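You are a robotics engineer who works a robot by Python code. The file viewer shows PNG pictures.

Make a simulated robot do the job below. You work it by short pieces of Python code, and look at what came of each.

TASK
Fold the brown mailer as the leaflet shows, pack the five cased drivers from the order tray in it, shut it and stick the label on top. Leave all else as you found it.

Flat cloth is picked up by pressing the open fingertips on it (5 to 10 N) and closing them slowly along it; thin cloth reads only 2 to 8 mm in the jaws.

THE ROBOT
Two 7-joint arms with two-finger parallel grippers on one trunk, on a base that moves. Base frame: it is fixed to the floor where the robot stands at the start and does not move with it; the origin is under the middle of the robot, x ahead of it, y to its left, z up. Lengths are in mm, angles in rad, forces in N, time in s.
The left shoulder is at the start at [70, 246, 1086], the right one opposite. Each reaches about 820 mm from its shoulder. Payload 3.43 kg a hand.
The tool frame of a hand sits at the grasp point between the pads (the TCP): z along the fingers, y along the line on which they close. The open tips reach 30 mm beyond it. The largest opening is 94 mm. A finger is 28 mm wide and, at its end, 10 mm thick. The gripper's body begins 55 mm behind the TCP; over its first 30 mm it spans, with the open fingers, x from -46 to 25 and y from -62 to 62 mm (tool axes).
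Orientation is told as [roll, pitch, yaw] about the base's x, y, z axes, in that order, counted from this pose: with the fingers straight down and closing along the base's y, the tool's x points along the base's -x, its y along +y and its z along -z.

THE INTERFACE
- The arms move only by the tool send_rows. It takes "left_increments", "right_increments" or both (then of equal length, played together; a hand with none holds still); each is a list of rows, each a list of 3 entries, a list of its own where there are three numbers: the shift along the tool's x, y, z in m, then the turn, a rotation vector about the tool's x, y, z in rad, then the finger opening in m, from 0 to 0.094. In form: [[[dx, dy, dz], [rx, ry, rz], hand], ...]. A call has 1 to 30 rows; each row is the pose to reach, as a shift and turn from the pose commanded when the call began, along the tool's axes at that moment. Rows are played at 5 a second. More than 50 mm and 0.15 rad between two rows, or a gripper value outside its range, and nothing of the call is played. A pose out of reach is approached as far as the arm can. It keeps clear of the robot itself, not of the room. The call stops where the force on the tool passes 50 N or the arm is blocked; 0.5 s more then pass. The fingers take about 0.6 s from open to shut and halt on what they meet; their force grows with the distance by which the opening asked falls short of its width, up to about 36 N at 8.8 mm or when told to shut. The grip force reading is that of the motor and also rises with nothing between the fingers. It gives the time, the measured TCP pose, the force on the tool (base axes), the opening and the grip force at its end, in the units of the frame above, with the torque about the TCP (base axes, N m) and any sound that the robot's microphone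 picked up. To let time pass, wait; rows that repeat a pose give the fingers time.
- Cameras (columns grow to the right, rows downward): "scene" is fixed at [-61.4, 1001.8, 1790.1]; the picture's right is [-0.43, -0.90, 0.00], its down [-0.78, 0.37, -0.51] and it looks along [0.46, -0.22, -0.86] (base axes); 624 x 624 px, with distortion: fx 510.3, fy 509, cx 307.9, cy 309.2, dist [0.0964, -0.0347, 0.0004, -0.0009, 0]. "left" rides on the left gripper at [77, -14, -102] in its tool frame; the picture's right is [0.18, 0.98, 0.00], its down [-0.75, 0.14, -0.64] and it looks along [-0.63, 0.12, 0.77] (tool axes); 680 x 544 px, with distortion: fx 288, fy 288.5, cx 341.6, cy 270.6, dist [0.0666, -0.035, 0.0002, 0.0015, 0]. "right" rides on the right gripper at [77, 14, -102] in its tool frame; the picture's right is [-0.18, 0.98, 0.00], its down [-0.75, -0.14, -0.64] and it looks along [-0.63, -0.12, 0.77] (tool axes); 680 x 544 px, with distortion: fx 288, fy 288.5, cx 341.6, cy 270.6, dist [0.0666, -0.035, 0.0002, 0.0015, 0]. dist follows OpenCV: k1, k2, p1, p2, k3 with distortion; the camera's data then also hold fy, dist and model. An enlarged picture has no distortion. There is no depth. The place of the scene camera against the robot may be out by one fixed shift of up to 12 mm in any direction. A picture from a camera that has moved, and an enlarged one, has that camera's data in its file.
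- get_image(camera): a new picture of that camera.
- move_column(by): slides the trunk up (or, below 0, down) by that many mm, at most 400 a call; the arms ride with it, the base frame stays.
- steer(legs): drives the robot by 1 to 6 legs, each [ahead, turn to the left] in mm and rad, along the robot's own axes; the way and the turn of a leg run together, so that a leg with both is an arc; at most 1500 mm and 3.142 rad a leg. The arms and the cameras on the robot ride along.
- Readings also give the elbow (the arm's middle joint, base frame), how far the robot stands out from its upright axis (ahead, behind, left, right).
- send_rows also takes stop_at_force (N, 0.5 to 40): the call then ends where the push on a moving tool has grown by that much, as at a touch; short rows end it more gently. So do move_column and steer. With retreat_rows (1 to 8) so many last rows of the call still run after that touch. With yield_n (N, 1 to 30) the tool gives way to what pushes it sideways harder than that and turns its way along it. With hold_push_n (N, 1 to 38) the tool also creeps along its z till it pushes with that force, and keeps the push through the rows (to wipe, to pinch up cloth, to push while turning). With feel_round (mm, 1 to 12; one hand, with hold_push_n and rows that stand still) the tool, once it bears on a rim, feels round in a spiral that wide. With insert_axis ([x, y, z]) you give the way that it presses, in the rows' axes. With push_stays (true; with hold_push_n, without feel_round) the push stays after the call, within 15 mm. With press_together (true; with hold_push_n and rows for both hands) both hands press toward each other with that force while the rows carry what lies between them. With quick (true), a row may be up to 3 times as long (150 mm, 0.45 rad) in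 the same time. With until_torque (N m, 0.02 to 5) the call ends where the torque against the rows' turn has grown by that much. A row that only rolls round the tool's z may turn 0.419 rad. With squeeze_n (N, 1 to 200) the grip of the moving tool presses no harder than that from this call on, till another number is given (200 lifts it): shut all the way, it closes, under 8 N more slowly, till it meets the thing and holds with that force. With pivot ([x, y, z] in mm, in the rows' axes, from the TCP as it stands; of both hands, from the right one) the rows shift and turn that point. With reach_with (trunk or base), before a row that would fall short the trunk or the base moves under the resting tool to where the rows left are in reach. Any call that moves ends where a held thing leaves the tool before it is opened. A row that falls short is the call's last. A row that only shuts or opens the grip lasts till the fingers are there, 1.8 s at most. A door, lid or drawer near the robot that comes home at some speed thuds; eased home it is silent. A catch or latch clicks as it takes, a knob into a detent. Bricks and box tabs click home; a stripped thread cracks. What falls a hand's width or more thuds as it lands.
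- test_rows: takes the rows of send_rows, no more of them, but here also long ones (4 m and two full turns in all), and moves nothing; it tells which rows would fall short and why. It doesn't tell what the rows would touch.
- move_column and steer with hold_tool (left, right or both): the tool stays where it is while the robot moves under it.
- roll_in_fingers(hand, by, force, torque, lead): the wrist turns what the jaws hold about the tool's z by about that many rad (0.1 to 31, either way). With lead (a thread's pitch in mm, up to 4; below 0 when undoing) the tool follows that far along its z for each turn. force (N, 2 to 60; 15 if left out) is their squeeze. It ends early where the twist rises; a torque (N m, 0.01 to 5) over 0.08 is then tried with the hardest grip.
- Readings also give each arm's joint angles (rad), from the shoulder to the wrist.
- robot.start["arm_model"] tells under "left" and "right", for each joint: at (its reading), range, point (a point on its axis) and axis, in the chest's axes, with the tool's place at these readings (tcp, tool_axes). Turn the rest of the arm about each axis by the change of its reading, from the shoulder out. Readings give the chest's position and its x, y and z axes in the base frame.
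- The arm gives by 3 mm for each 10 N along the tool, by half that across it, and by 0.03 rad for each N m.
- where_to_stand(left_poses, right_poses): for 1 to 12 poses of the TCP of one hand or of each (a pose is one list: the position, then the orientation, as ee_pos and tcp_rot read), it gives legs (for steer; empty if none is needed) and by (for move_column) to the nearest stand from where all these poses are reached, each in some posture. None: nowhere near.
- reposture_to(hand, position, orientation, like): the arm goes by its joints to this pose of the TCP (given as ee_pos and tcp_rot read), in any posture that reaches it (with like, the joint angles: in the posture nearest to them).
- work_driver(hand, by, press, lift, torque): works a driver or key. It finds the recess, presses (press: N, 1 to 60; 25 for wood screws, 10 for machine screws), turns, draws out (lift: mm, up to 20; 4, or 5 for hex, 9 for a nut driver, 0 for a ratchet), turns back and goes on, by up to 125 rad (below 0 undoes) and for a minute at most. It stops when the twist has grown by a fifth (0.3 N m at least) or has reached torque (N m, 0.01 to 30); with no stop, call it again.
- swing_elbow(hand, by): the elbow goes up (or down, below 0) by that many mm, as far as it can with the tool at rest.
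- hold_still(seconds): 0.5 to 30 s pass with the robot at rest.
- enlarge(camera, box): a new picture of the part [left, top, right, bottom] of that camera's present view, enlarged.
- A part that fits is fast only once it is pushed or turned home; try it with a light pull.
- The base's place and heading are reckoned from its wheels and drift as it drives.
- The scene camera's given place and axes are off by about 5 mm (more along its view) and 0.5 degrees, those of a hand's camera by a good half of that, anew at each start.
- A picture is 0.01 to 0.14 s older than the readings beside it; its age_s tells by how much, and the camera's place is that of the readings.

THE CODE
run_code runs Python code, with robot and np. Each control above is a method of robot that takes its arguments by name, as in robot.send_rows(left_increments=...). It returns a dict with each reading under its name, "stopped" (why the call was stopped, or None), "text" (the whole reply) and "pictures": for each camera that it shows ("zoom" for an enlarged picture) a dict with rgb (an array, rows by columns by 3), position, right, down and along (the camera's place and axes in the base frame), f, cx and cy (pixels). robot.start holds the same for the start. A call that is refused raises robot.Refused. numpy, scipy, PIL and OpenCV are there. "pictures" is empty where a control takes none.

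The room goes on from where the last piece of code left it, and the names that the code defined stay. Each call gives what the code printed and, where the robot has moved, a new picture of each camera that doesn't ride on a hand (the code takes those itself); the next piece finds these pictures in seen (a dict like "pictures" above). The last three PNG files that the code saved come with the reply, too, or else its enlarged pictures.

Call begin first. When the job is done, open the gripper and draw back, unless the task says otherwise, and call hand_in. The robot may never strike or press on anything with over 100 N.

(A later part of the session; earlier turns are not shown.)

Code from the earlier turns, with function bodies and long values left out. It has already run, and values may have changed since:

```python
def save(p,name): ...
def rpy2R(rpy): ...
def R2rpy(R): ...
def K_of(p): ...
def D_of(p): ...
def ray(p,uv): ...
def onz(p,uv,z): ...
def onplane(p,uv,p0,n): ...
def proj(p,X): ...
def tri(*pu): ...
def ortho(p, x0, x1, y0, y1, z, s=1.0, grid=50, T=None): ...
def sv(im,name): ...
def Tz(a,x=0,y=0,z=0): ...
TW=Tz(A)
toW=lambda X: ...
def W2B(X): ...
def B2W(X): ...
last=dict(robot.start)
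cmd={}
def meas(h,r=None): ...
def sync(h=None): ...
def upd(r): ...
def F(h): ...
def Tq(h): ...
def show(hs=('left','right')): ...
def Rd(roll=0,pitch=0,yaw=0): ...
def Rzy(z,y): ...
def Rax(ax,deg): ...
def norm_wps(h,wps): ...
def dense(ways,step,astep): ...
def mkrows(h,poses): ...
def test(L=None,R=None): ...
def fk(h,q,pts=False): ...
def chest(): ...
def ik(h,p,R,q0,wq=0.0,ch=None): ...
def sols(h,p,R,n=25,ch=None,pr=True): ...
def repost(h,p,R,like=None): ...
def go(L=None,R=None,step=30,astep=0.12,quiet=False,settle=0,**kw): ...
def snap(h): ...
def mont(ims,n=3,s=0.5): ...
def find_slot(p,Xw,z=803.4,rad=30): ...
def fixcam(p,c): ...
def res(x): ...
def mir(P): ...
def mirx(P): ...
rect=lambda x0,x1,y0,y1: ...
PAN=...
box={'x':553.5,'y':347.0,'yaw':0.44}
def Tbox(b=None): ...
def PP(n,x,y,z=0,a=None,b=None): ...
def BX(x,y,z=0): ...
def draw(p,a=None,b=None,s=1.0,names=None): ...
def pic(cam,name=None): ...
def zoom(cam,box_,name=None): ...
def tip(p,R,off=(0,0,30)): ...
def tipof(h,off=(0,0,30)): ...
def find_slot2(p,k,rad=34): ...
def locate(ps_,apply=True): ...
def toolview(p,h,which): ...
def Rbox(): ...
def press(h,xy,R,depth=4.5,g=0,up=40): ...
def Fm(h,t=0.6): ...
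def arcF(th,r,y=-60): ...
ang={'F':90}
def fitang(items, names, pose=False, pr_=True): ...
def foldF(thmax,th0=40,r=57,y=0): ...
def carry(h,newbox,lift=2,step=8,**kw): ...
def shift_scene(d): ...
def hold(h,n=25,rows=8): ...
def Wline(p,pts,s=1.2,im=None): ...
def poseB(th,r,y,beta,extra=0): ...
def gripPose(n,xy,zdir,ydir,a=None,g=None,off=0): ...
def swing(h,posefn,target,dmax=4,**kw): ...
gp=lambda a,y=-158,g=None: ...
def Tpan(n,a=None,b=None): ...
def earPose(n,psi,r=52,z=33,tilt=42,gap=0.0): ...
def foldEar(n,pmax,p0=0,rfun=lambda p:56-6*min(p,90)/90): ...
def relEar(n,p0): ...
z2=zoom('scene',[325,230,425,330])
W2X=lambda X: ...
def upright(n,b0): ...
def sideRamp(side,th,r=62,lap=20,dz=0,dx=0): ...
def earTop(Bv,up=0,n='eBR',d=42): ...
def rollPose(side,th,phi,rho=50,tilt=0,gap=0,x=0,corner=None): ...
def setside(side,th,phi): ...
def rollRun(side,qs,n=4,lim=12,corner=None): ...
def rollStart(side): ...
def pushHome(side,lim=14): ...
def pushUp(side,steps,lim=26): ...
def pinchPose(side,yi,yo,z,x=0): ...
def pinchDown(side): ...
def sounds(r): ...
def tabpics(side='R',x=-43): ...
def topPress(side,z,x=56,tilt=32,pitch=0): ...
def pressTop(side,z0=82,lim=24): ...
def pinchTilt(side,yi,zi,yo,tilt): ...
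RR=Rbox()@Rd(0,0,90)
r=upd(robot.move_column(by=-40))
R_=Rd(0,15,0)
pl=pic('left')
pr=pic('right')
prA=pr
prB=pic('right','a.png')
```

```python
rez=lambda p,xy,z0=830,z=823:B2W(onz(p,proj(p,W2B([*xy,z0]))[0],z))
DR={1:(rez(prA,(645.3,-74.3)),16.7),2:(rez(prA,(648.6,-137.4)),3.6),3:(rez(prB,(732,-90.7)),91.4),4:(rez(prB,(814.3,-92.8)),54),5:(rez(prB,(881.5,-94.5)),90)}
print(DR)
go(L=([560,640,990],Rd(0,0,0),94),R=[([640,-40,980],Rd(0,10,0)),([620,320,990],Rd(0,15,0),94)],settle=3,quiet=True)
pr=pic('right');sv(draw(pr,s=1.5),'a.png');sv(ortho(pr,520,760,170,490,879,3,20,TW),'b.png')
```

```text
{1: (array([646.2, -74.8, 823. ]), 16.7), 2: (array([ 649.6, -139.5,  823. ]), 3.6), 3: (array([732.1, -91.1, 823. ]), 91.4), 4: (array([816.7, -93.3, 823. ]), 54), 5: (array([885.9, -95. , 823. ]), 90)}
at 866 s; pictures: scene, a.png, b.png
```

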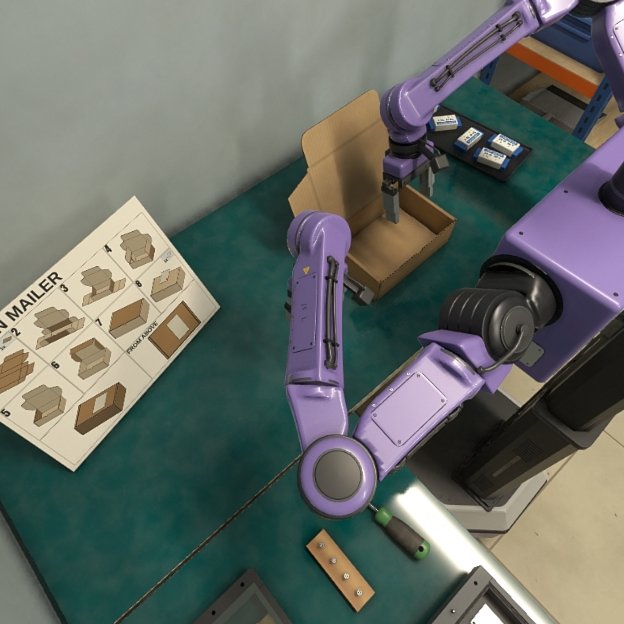

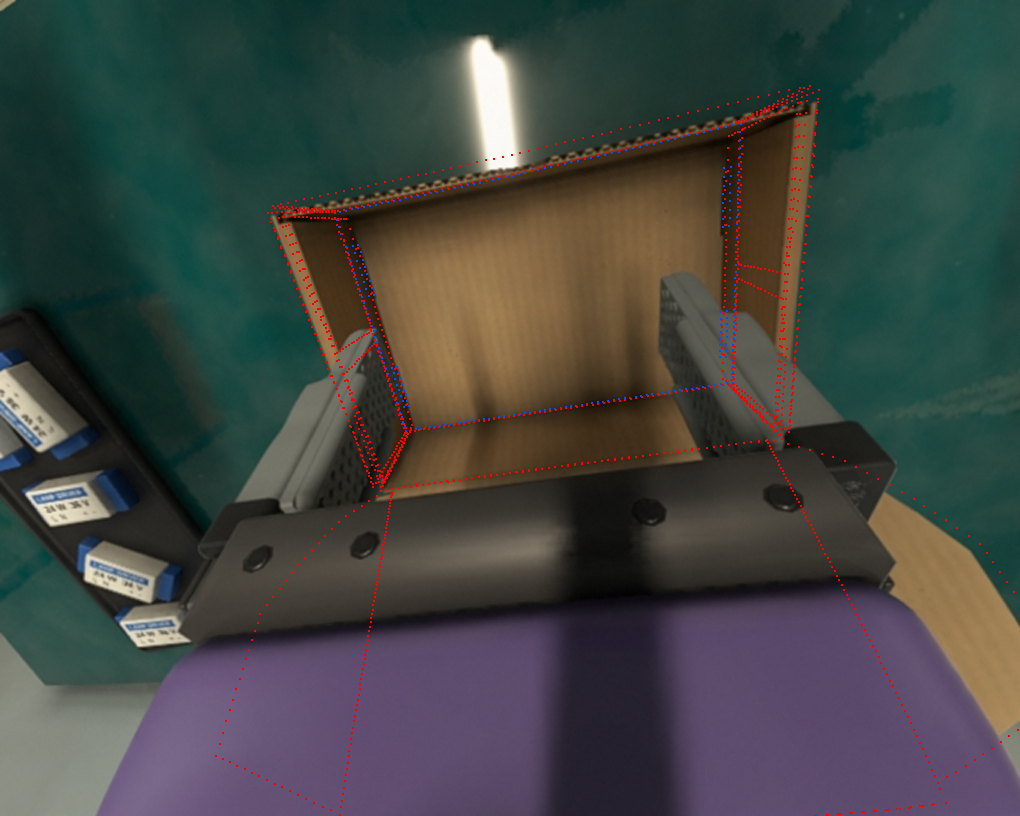

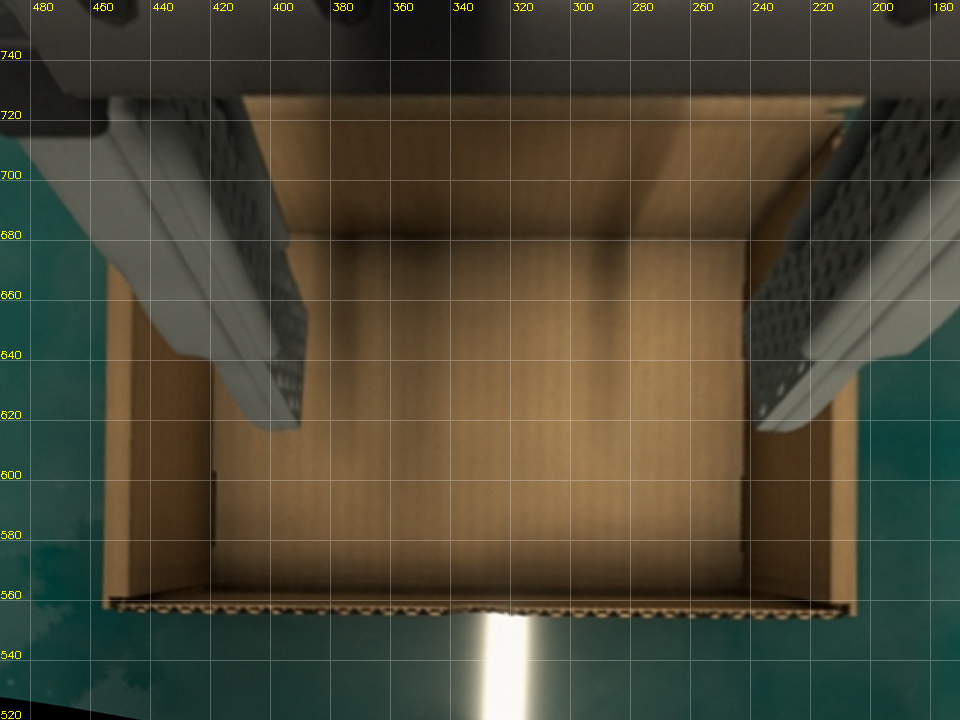

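```python
box.update(x=637.5,y=330,yaw=-0.5);ang['F']=90
def hoverD(k,z=850,w=50):
    P,a=DR[k];R=Rd(0,0,a)
    go(R=[(tip([620,0,945],Rd(0,0,a/2)),Rd(0,0,a/2),w),(tip([P[0],P[1],930],R),R,w),(tip([P[0],P[1],z],R),R,w)],settle=3,quiet=True)
    p=pic('right');T=TW@Tz(np.radians(a),P[0],P[1],0)
    return ortho(p,-60,60,-60,60,823,5,10,T)
sv(hoverD(3),'a.png');show(['right']);pic('right','b.png')
```

```text
R p [731.3 -89.8 879.5] rpy [ 0.   0.  91.5] F [-0.6  0.4  0.1] w 50.5 g 0.1 elb [ 439.6 -188.9 1203. ]
at 870 s; pictures: scene, a.png, b.png
```

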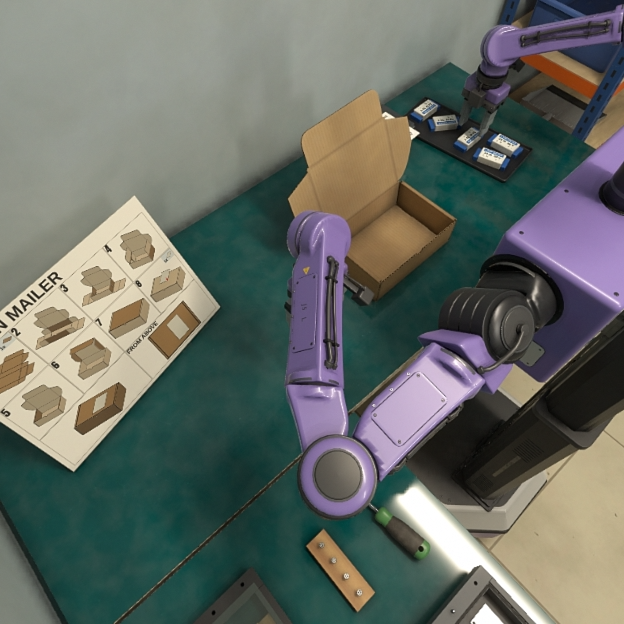

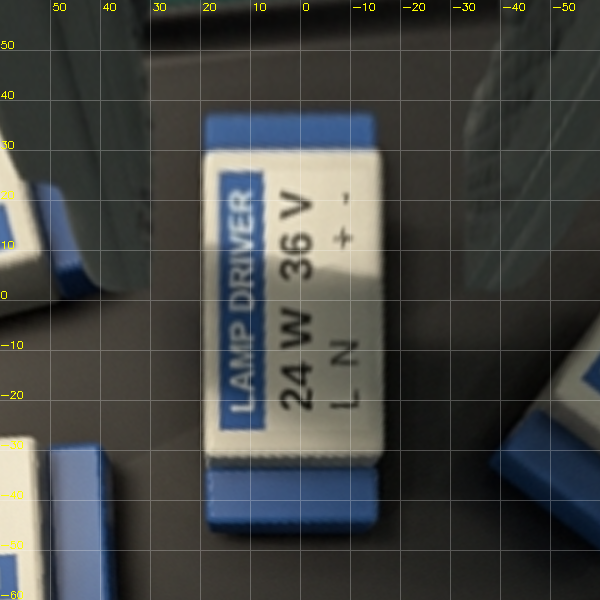

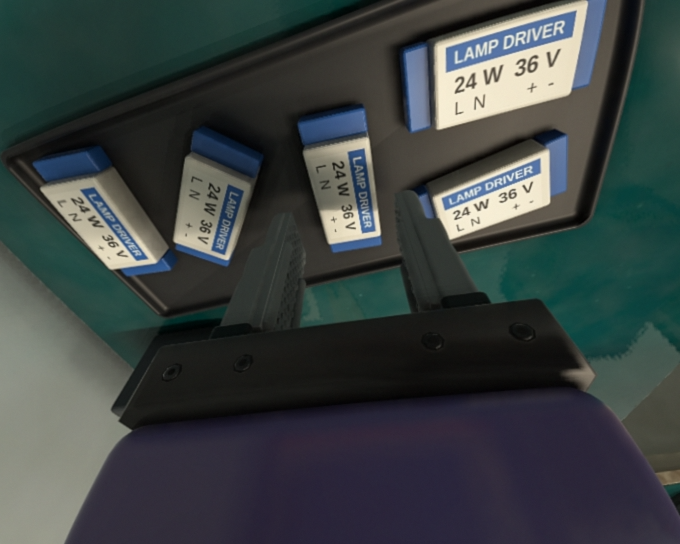

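```python
def pickD(k,off=(0,0),z=809,w=46):
    P,a=DR[k];R=Rd(0,0,a);P=P+Rax([0,0,1],a)@np.array([*off,0])
    go(R=(tip([P[0],P[1],835],R),R,w),settle=1,quiet=True,step=10)
    r=go(R=(tip([P[0],P[1],z],R),R,w),step=4,stop_at_force=4,quiet=True);print(tipof('right'),F('right'))
    if r['stopped']: return False
    go(R=(None,None,0),squeeze_n=20,settle=4)
    go(R=[(tip([P[0],P[1],840],R),R)],step=8,quiet=True);go(R=[(tip([P[0],P[1],925],R),R)],step=20,quiet=True)
    print('held',last['right_width'],Fm('right',0.8));return last['right_width']>25
def overBox(xy,yaw):
    R=Rbox()@Rd(0,0,yaw);Rc_=cmd['right'][1]
    go(R=[(tip([630,-20,928],Rc_),Rc_),(tip([615,200,928],R),R),(tip(BX(*xy,122),R),R),(tip(BX(*xy,50),R),R)],step=25,settle=2)
def dropD(xy,yaw,z=3,w=44):
    R=Rbox()@Rd(0,0,yaw)
    go(R=(tip(BX(*xy,18),R),R),step=8,quiet=True,settle=1)
    r=go(R=(tip(BX(*xy,z),R),R),step=2,stop_at_force=3,quiet=True);print(W2X(tipof('right')),F('right'))
    go(R=(None,None,w),settle=3,quiet=True)
    go(R=(tip(BX(*xy,40),R),R),step=8,quiet=True);go(R=(tip(BX(*xy,125),R),R),step=20,quiet=True,settle=1)
if pickD(3,(0,1.5)):
    overBox((-37,0),90);pic('right','a.png')
```

```text
[730.4 -89.8 808.3] [-0.5  1.3 -0.8]
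R p [730.5 -89.7 838.1] rpy [ 0.   0.  91.5] F [-0.6 -0.5 -0.3] w 35.1 g 17.3 elb [ 452.7 -181.4 1190.2]
held 35.1 [ 0.8  0.3 -0.8]
R p [600.1 329.8 883.3] rpy [-0.1 -0.2 89.7] F [ 0.5  0.2 -0.6] w 35.1 g 17.4 elb [ 586.4   53.4 1262.5]
at 883 s; pictures: scene, a.png
```

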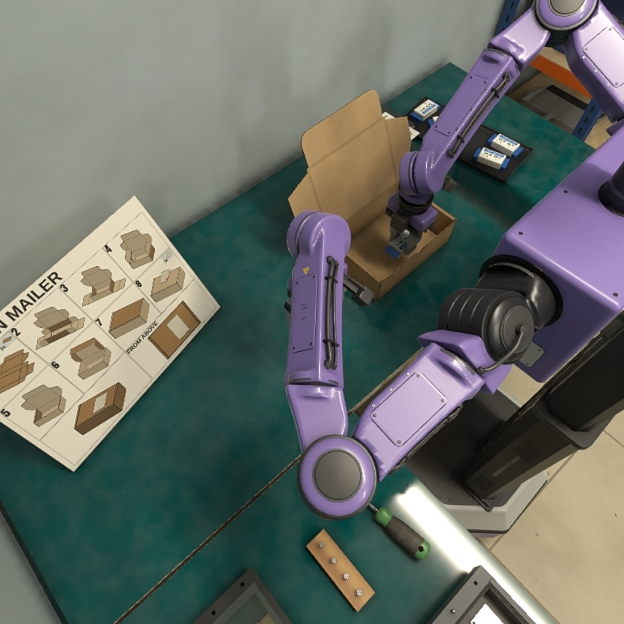

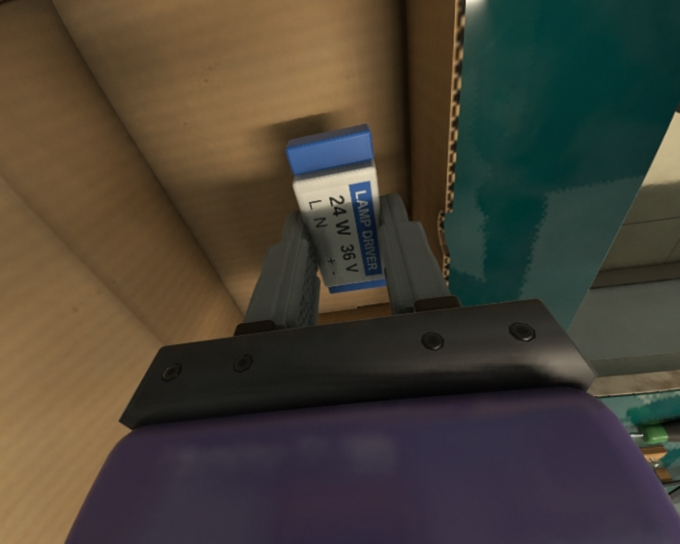

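```python
dropD((-37,0),90,z=1,w=43)
pic('right','a.png')
go(R=(tip([615,200,928],Rd(0,0,45)),Rd(0,0,45)),quiet=True)
sv(hoverD(1),'b.png')
```

```text
STOP stopped in row 9 (right hand): the force on the tool changed by as much as was asked; the commanded pose now l
[-37.8   1.    4.6] [-0.2  0.1  0.3]
at 897 s; pictures: scene, a.png, b.png
```

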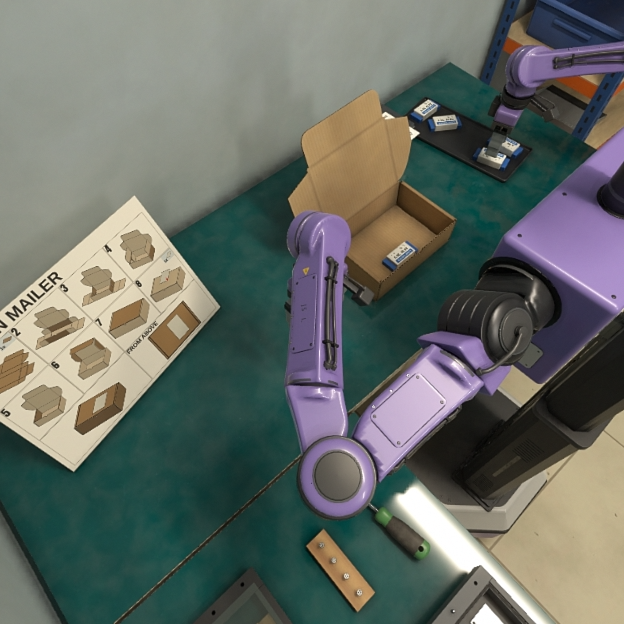

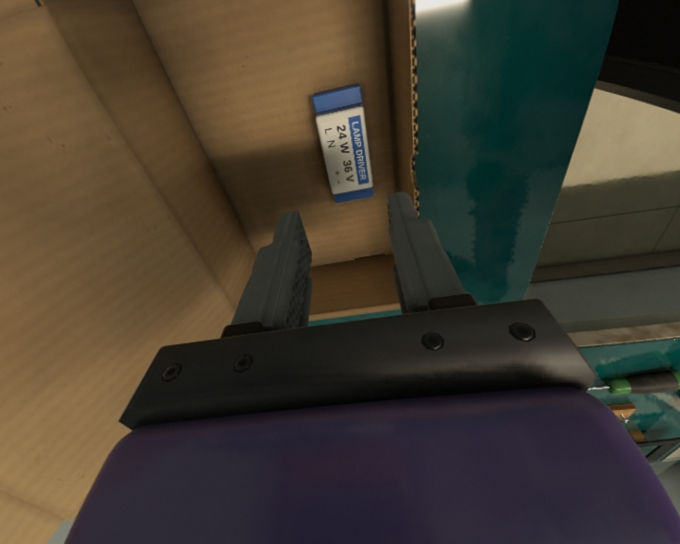

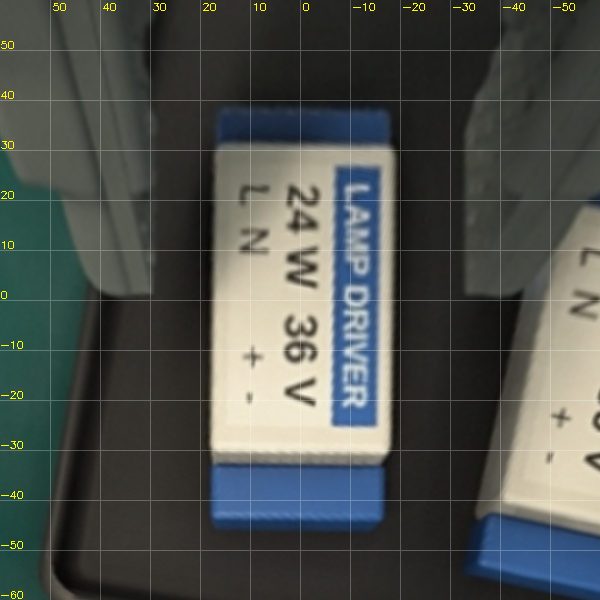

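```python
if pickD(1,(0,-0.5)):
    overBox((29,77),0);dropD((29,77),0,z=1,w=43);pic('right','a.png')
    go(R=(tip([615,200,928],Rd(0,0,0)),Rd(0,0,0)),quiet=True)
    sv(hoverD(2),'b.png')
```

```text
[647.3 -74.2 810.2] [-0.1  0.3 -0.5]
R p [647.5 -74.5 840. ] rpy [ 0.2  0.  16.7] F [-0.   0.5 -0.5] w 35.5 g 17.8 elb [ 382.  -208.4 1184.3]
held 35.5 [ 0.4  0.8 -0.2]
R p [667.3 406.9 883. ] rpy [ 0.   0.  -0.5] F [ 0.1 -0.1 -0.3] w 35.5 g 17.8 elb [ 586.4  127.  1248. ]
STOP stopped in row 9 (right hand): the force on the tool changed by as much as was asked; the commanded pose now l
[28.5 77.2  5.3] [0.1 0.7 0.6]
at 925 s; pictures: scene, a.png, b.png
```

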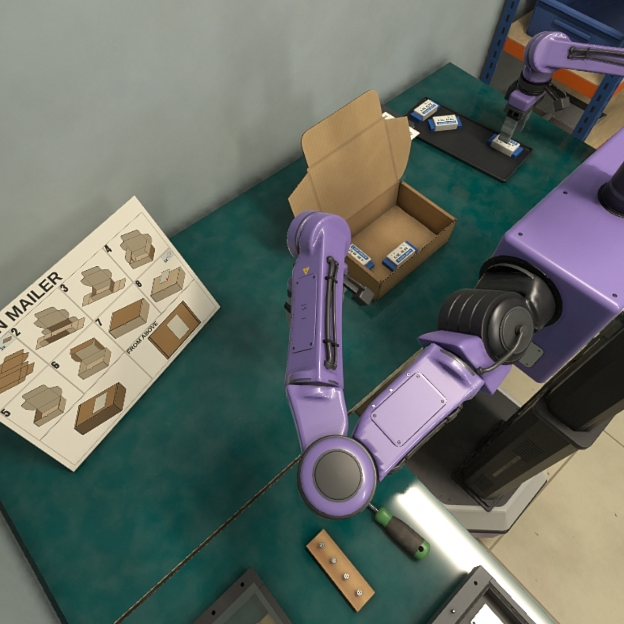

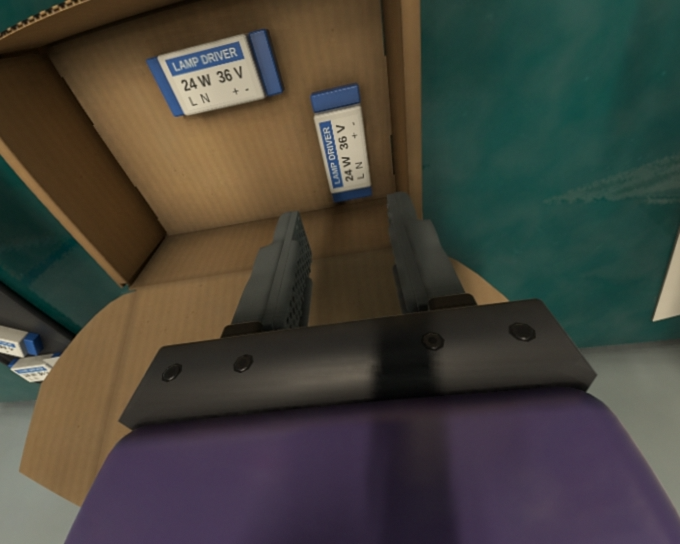

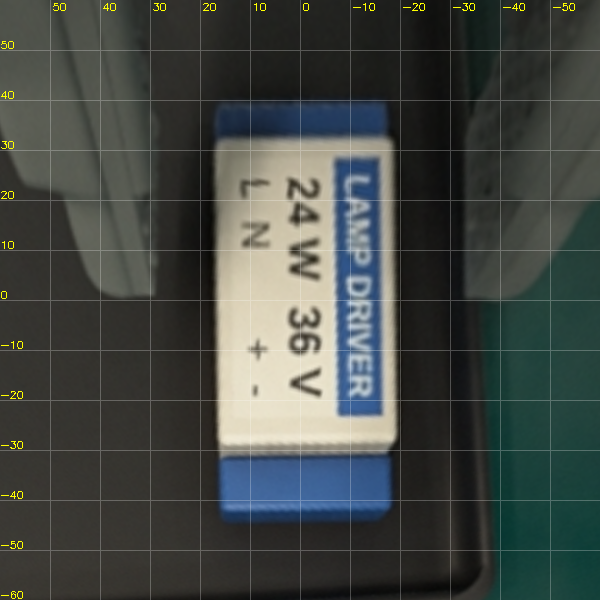

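```python
if pickD(2,(2,-0.7),w=43,z=810):
    overBox((29,25.5),0);dropD((29,25.5),0,z=1,w=42);pic('right','a.png')
    go(R=(tip([615,200,928],Rd(0,0,0)),Rd(0,0,0)),quiet=True)
    sv(hoverD(4),'b.png')
```

```text
[ 653.2 -140.4  809.9] [-0.3  0.8  0.4]
R p [ 653.2 -140.5  839.7] rpy [ 0.3 -0.1  3.5] F [ 0.4 -0.2  1. ] w 35.4 g 16.9 elb [ 348.8 -215.3 1146.8]
held 35.4 [ 0.5  0.3 -0.8]
R p [667.5 355.3 883.9] rpy [-0.1  0.  -0.2] F [ 0.3 -0.2 -0.3] w 35.4 g 16.6 elb [ 590.3   81.  1252.6]
STOP stopped in row 9 (right hand): the force on the tool changed by as much as was asked; the commanded pose now l
[29.9 24.7  6.3] [ 0.1 -0.   0.6]
at 954 s; pictures: scene, a.png, b.png
```

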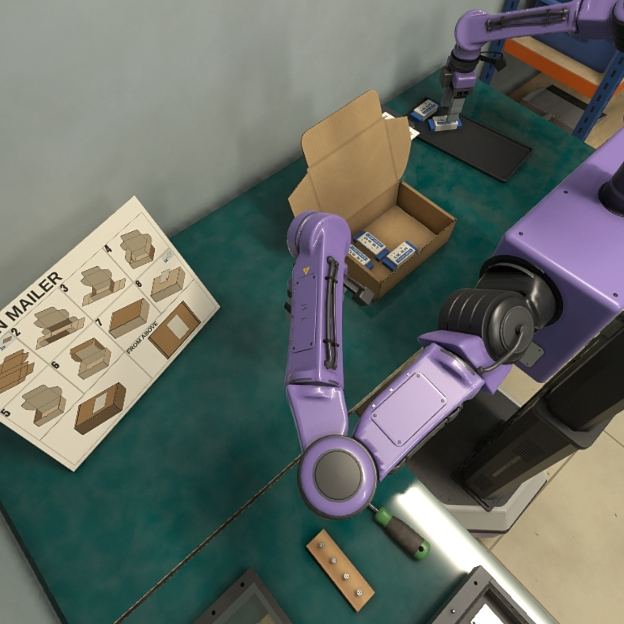

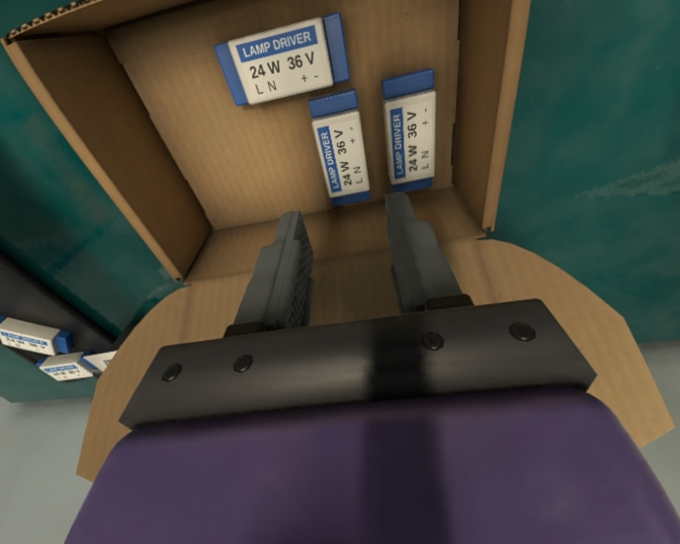

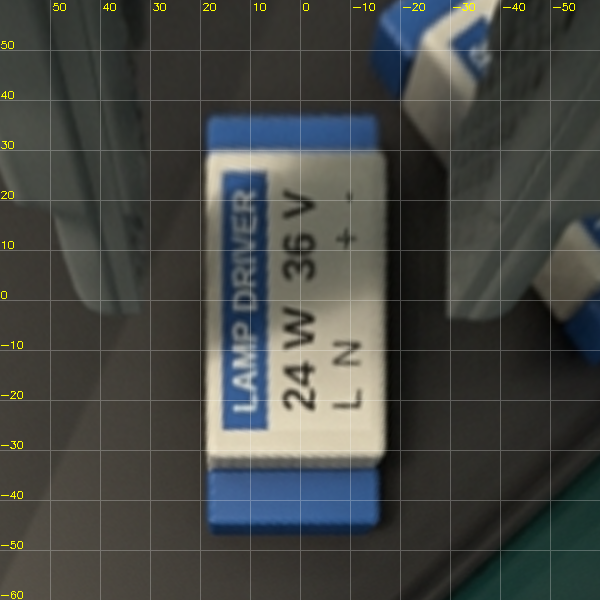

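```python
if pickD(4,(-0.7,0.7),w=44,z=810):
    overBox((29,-26),0);dropD((29,-26),0,z=1,w=42);pic('right','a.png')
    go(R=(tip([615,200,928],Rd(0,0,0)),Rd(0,0,0)),quiet=True)
    sv(hoverD(5),'b.png');pic('right','c.png');show(['right']);print(last['right_joint angles'])
```

```text
[812.8 -94.  809. ] [0.5 0.3 0.2]
R p [813.1 -93.9 839.2] rpy [ 0.3  0.  53.6] F [-0.2  0.2  0.8] w 35.2 g 17.9 elb [ 518.3 -136.9 1177.1]
held 35.2 [ 0.6 -0.8 -0.3]
R p [667.1 305.4 880.9] rpy [ 0.2  0.2 -0.9] F [-1.   0.4 -0.5] w 35.2 g 17.4 elb [ 587.    41.6 1262.8]
STOP stopped in row 9 (right hand): the force on the tool changed by as much as was asked; the commanded pose now l
[ 28.3 -25.    6.2] [ 0.2 -0.1  0.8]
R p [884.7 -94.1 881.7] rpy [-0.1 -0.1 90.2] F [-0.1 -0.2  0.2] w 50.3 g 0.1 elb [ 562.6  -79.7 1167.5]
[1.693, 0.641, 0.895, 0.784, -0.63, -1.464, -1.119]
at 984 s; pictures: scene, a.png, b.png, c.png
```

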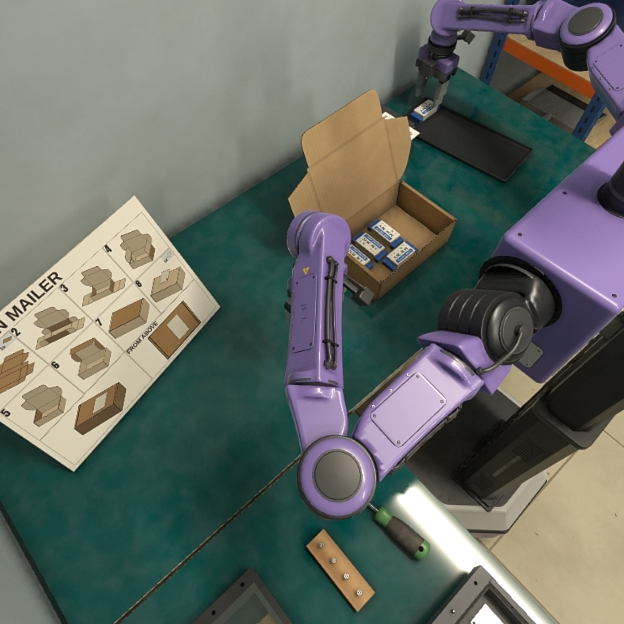

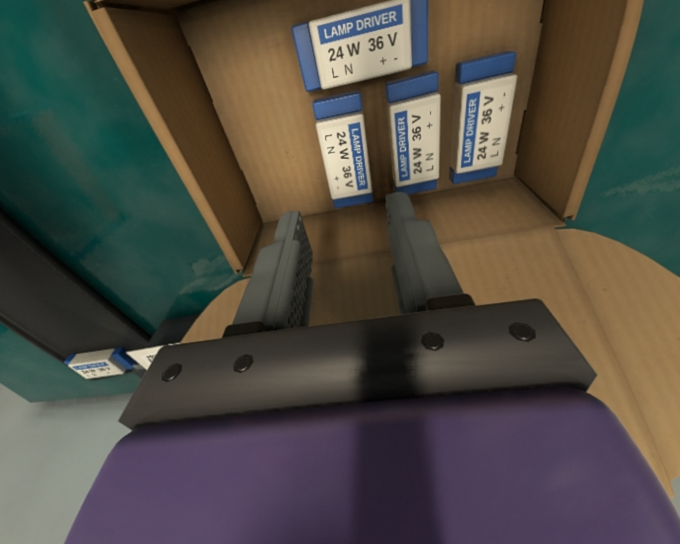

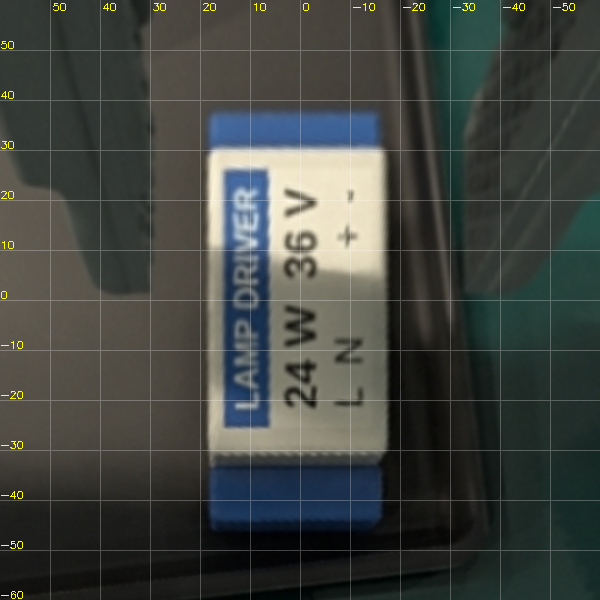

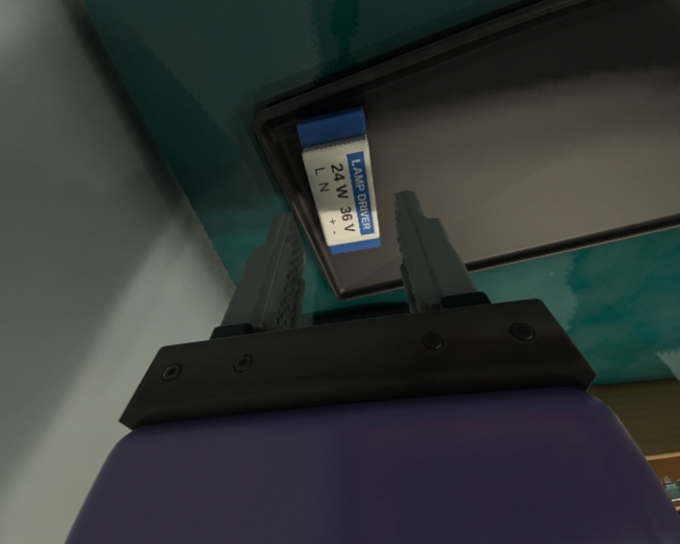

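```python
p=pic('right','a.png');show()
print(DR)
```

```text
L p [561.1 639.9 989.4] rpy [ 0.1  0.1 -0.3] F [ 0.1 -0.3  0.7] w 93.7 g 0.0 elb [ 306.6  857.3 1129. ]
R p [884.7 -94.1 881.7] rpy [-0.1 -0.1 90.2] F [-0.1 -0.2  0.2] w 50.3 g 0.1 elb [ 562.6  -79.7 1167.5]
{1: (array([646.2, -74.8, 823. ]), 16.7), 2: (array([ 649.6, -139.5,  823. ]), 3.6), 3: (array([732.1, -91.1, 823. ]), 91.4), 4: (array([816.7, -93.3, 823. ]), 54), 5: (array([885.9, -95. , 823. ]), 90)}
at 984 s; pictures: a.png
```

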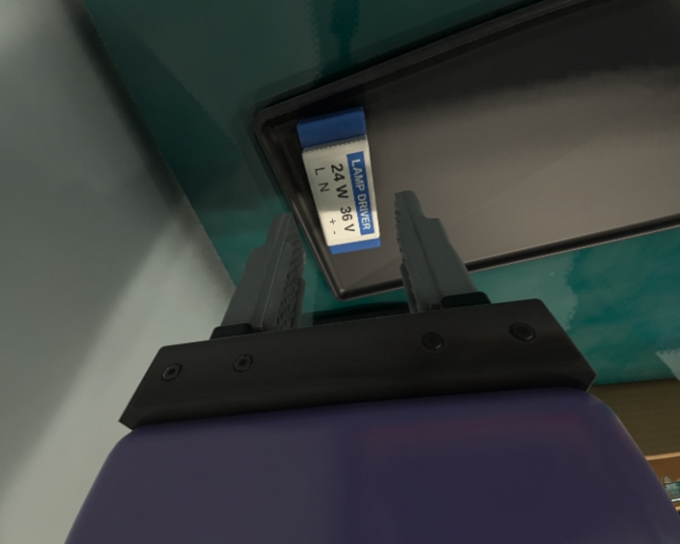

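```python
ok=pickD(5,(0,0.5),w=42,z=813.5);print(ok);p=pic('right','a.png')
```

```text
[885.4 -95.1 814.5] [ 0.2  0.5 -0.8]
R p [885.4 -95.3 844.4] rpy [-0.1  0.1 90.1] F [0.1 0.4 0.2] w 35.2 g 18.2 elb [ 570.3  -71.2 1142.2]
held 35.2 [-0.3  0.3 -1. ]
True
at 992 s; pictures: scene, a.png
```

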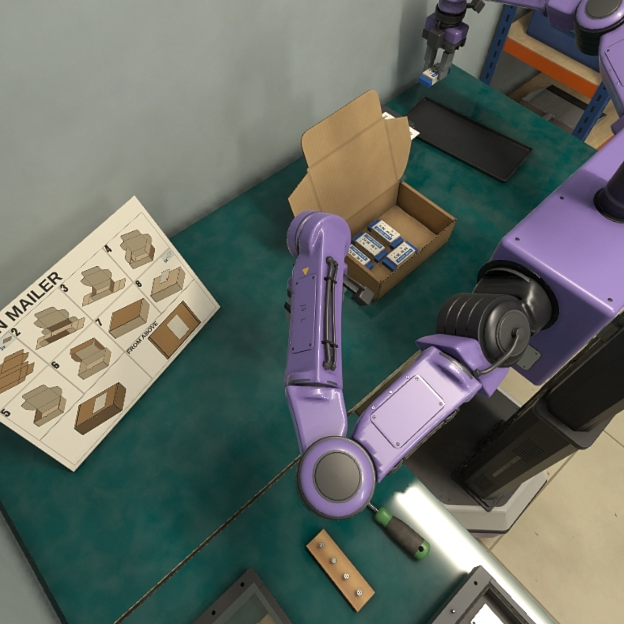

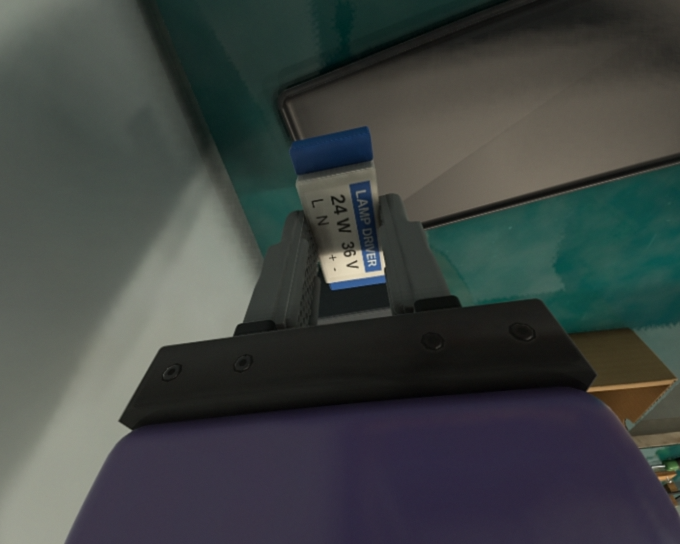

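```python
overBox((29,-77),0);p=pic('right','a.png')
```

```text
R p [664.9 252.3 884.9] rpy [-0.2 -0.1 -0.2] F [ 1.1  0.4 -0.5] w 35.2 g 17.8 elb [ 561.9   12.8 1289.1]
at 1000 s; pictures: scene, a.png
```

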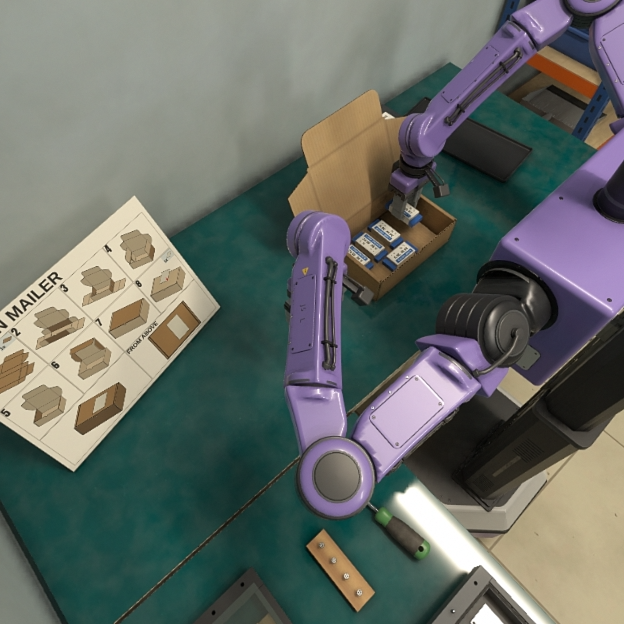

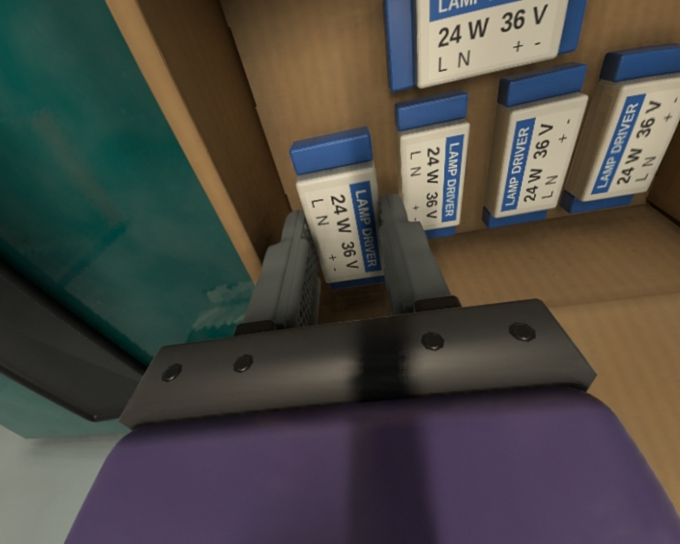

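```python
dropD((29,-77),0,z=9,w=42);p=pic('right','a.png');show()
```

```text
STOP stopped in row 5 (right hand): the force on the tool changed by as much as was asked; the commanded pose now l
[ 27.8 -78.1  11.3] [-0.1 -0.8  1. ]
L p [561.4 638.9 988.8] rpy [ 0.1  0.1 -0.3] F [-1.4 -0.7 -0.5] w 93.7 g 0.0 elb [ 309.4  856.2 1122.2]
R p [667.  253.  957.8] rpy [ 0.1  0.1 -0.7] F [-0.1 -0.1  0.2] w 41.6 g 0.0 elb [ 533.5   -7.1 1318.5]
at 1007 s; pictures: scene, a.png
```

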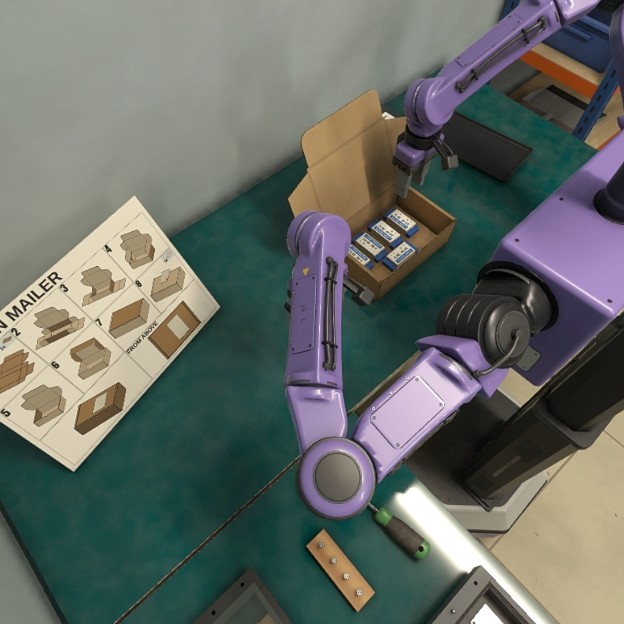

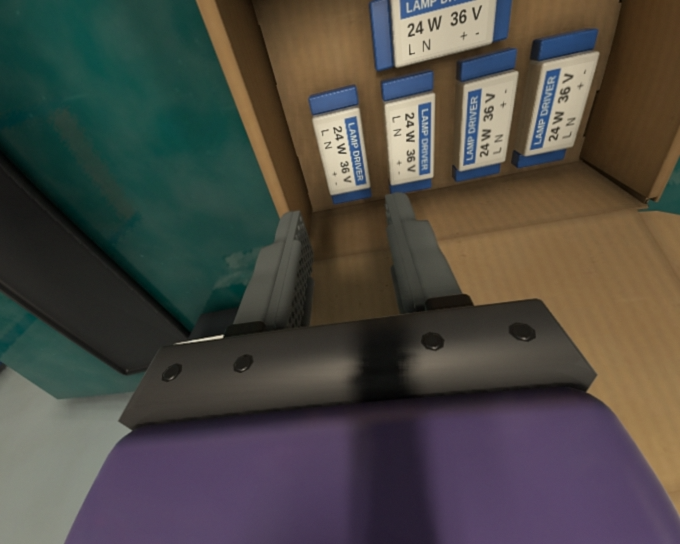

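```python
R=Rd(0,-35,0)
print(test(R=(tip([560,200,1000],R),R,60)))
go(R=[(tip([600,230,960],Rd(0,0,0)),Rd(0,0,0),60)],settle=1)
z=zoom('scene',[0,190,230,480],'a.png')
z2=zoom('scene',[260,70,480,320]);save(draw(z2),'b.png')
for k in PAN: print(k,PAN[k][:3], PAN[k][3] if k in('lid','tuck','dL','dR','F','B') else '')
```

```text
right hand would fall short: row 1 (row 1: joint 4 at its end (1 is at the shoulder); short by 55.0 mm and 0.227 rad; the last pose is in reach with the trunk moved by -150.0 mm; with reach_with the robot looks for a place from which the rows are in reach)
{'stopped': None, 'text': 'right hand would fall short: row 1 (row 1: joint 4 at its end (1 is at the shoulder); short by 55.0 mm and 0.227 rad; the last pose is in reach with the trunk moved by -150.0 mm; with reach_with the robot looks for a place from which the rows are in reach)', 'right hand would fall short': 'row 1 (row 1: joint 4 at its end (1 is at the shoulder); short by 55.0 mm and 0.227 rad; the last pose is in reach with the trunk moved by -150.0 mm; with reach_with the robot looks for a place from which the rows are in reach)', 'pictures': {}}
R p [602.7 231.5 987.2] rpy [ 0.1  0.1 -0.2] F [ 0.1 -0.6 -0.2] w 59.6 g 0.0 elb [ 493.6  -42.1 1343.4]
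Traceback (most recent call last):
  File "code113", line 5, in <module>
    z2=zoom('scene',[260,70,480,320]);save(draw(z2),'b.png')
                                      ~~~~^^^^^^^^^^^^^^^^^^
  File "code1", line 5, in save
    Image.fromarray(p['rgb']).save(name)
                    ~^^^^^^^
IndexError: only integers, slices (`:`), ellipsis (`...`), numpy.newaxis (`None`) and integer or boolean arrays are valid indices
at 1008 s; pictures: scene, a.png
```

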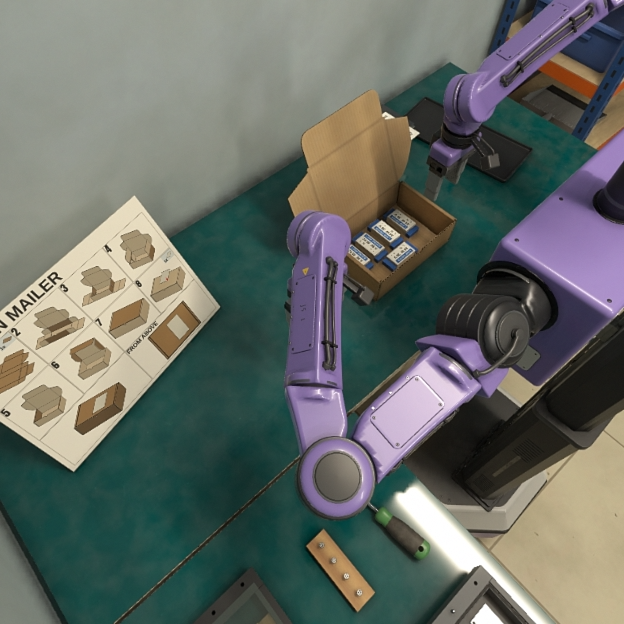

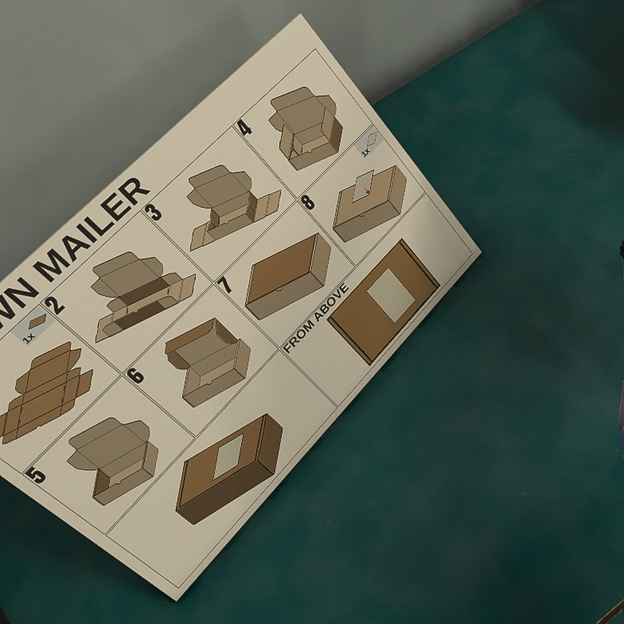

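```python
z2=zoom('scene',[260,70,480,320]);sv(draw(z2),'b.png')
for k in PAN: print(k,PAN[k][:3], PAN[k][3] if k in('lid','tuck','dL','dR','F','B') else '')
```

```text
base (None, None, None) 
F ('base', (-81, 0), (-1, 0)) [(-156, -123), (-81, -123), (-81, 123), (-156, 123)]
B ('base', (81, 0), (1, 0)) [(81, -123), (156, -123), (156, 123), (81, 123)]
eFL ('F', (0, 123), (0, 1)) 
eFR ('F', (0, -123), (0, -1)) 
eBL ('B', (0, 123), (0, 1)) 
eBR ('B', (0, -123), (0, -1)) 
SL ('base', (0, 126), (0, 1)) 
SR ('base', (0, -126), (0, -1)) 
tL ('SL', (0, 201), (0, 1)) 
tR ('SR', (0, -201), (0, -1)) 
IL ('tL', (0, 207.5), (0, 1)) 
IR ('tR', (0, -207.5), (0, -1)) 
lid ('B', (156, 0), (1, 0)) [(156, -115), (314, -115), (314, 115), (156, 115)]
tuck ('lid', (314, 0), (1, 0)) [(314, 110), (365, 109), (378, 103), (384, 90), (384, -90), (378, -103), (365, -109), (314, -110)]
dL ('lid', (0, 115), (0, 1)) [(158, 115), (160, 125), (175, 147), (200, 166), (225, 180), (286, 180), (308, 115)]
dR ('lid', (0, -115), (0, -1)) [(158, -115), (160, -125), (175, -147), (200, -166), (225, -180), (286, -180), (308, -115)]
at 1008 s; pictures: b.png
```

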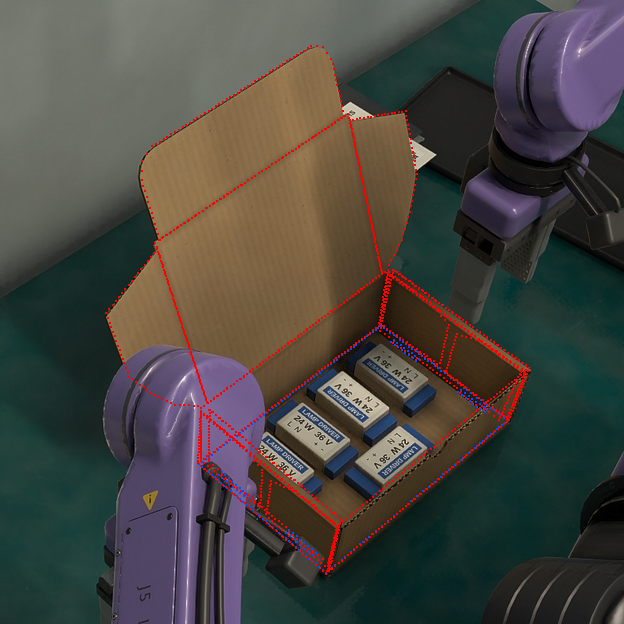

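```python
def A(**k): 
    a=dict(ang);a.update(k);return a
def tuckP(side,th,back=0,g=None,beta=15,sg=1,lid=None,xy=(348,88)):
    s=1 if side=='L' else -1;b=np.radians(beta);z=np.array([-np.sin(b),-s*np.cos(b),0])
    a=A(tuck=th) if lid is None else A(tuck=th,lid=lid)
    return gripPose('tuck',(xy[0]-back*z[0],s*xy[1]-back*z[1]),z,(0,0,s*sg),a=a,g=g)
def flapP(side,th,back=0,g=None,beta=0,sg=1,xy=(255,157)):
    s=1 if side=='L' else -1;b=np.radians(beta);z=np.array([-np.sin(b),-s*np.cos(b),0]);n='d'+side
    return gripPose(n,(xy[0]-back*z[0],s*xy[1]-back*z[1]),z,(0,0,s*sg),a=A(**{n:th}),g=g)
print(last['left_joint angles'],last['right_joint angles'])
for j in robot.start['arm_model']['left']: print(j if not isinstance(j,dict) else j.get('range'))
print(robot.start['arm_model']['left'])
_=test(L=[tuckP('L',0,60,40),tuckP('L',0),tuckP('L',50),tuckP('L',105)])
for be in (0,15):
  _=test(R=[flapP('R',0,60,40,be),flapP('R',0,0,40,be)]+[flapP('R',t,0,40,be) for t in (30,60,90,110,125)])
```

```text
[2.334, 1.691, 0.965, 2.47, -0.752, -2.152, 1.545] [2.489, 0.487, 0.84, 2.231, -0.648, -1.183, 1.6]
at
range
point
axis
slides
tcp
tool_axes
{'at': [2.96008, -0.32498, -0.84806, 2.32478, 0.73967, -1.15419, -0.77056], 'range': [[-1.15192, 2.96706], [-0.40143, 2.56563], [-2.56563, 2.56563], [0.03491, 2.51327], [-2.86234, 2.86234], [-2.86234, 2.86234], [-3.00197, 3.00197]], 'point': [[69.9, 176.9, 0.1], [69.9, 246.1, 0.1], [84.8, 218.4, 81.1], [140.0, 174.7, 273.4], [199.4, 261.1, 236.7], [287.8, 428.7, 110.9], [287.8, 428.7, 55.9]], 'axis': [[0.0, -1.0, -0.0001], [-0.9836, 0.0, 0.1804], [-0.171, 0.3195, -0.932], [-0.6995, 0.6268, 0.3432], [-0.3888, -0.7367, 0.5532], [0.603, -0.6215, 0.5002], [-0.0003, -0.0003, 1.0]], 'slides': [False, False, False, False, False, False, False],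 'tcp': [287.9, 428.7, -79.1], 'tool_axes': [[-1.0, 0.0001, -0.0003], [0.0001, 1.0, 0.0003], [0.0003, 0.0003, -1.0]]}
every row is in reach
every row is in reach
every row is in reach
at 1008 s; pictures: scene
```

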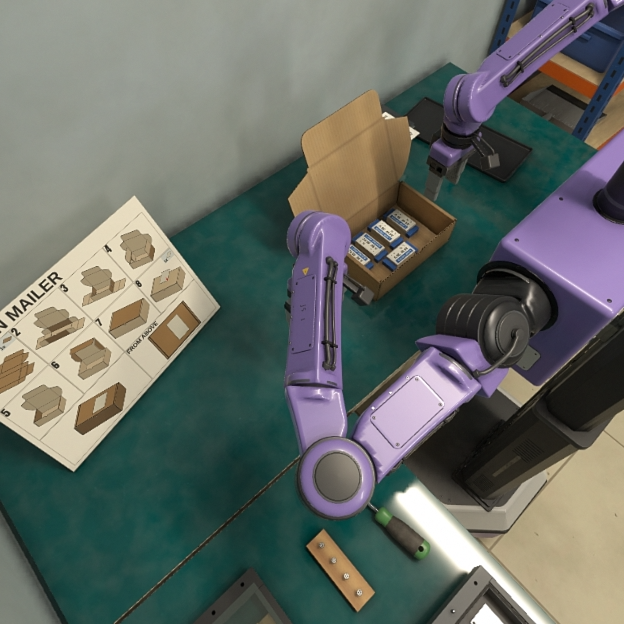

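```python
p1,R1,_=tuckP('L',0,40)
print(p1,R1.round(2))
go(L=[(np.array([580,600,1070.]),Rd(0,0,0),36),(p1+np.array([-70,15,50]),R1,36),(p1+np.array([0,8,8]),R1,36),(p1,R1,36)],settle=2)
pl=pic('left');sv(draw(pl,s=1.5),'a.png')
```

```text
[ 816.6  484.1 1066.8] [[ 0.4 -0.9 -0.1]
 [-0.3  0.  -1. ]
 [ 0.9  0.4 -0.2]]
L p [ 817.2  483.3 1065. ] rpy [ 62.1  60.  147.8] F [-0.1 -0.4  0. ] w 36.0 g 0.1 elb [ 531.3  751.2 1197.4]
at 1014 s; pictures: scene, a.png
```

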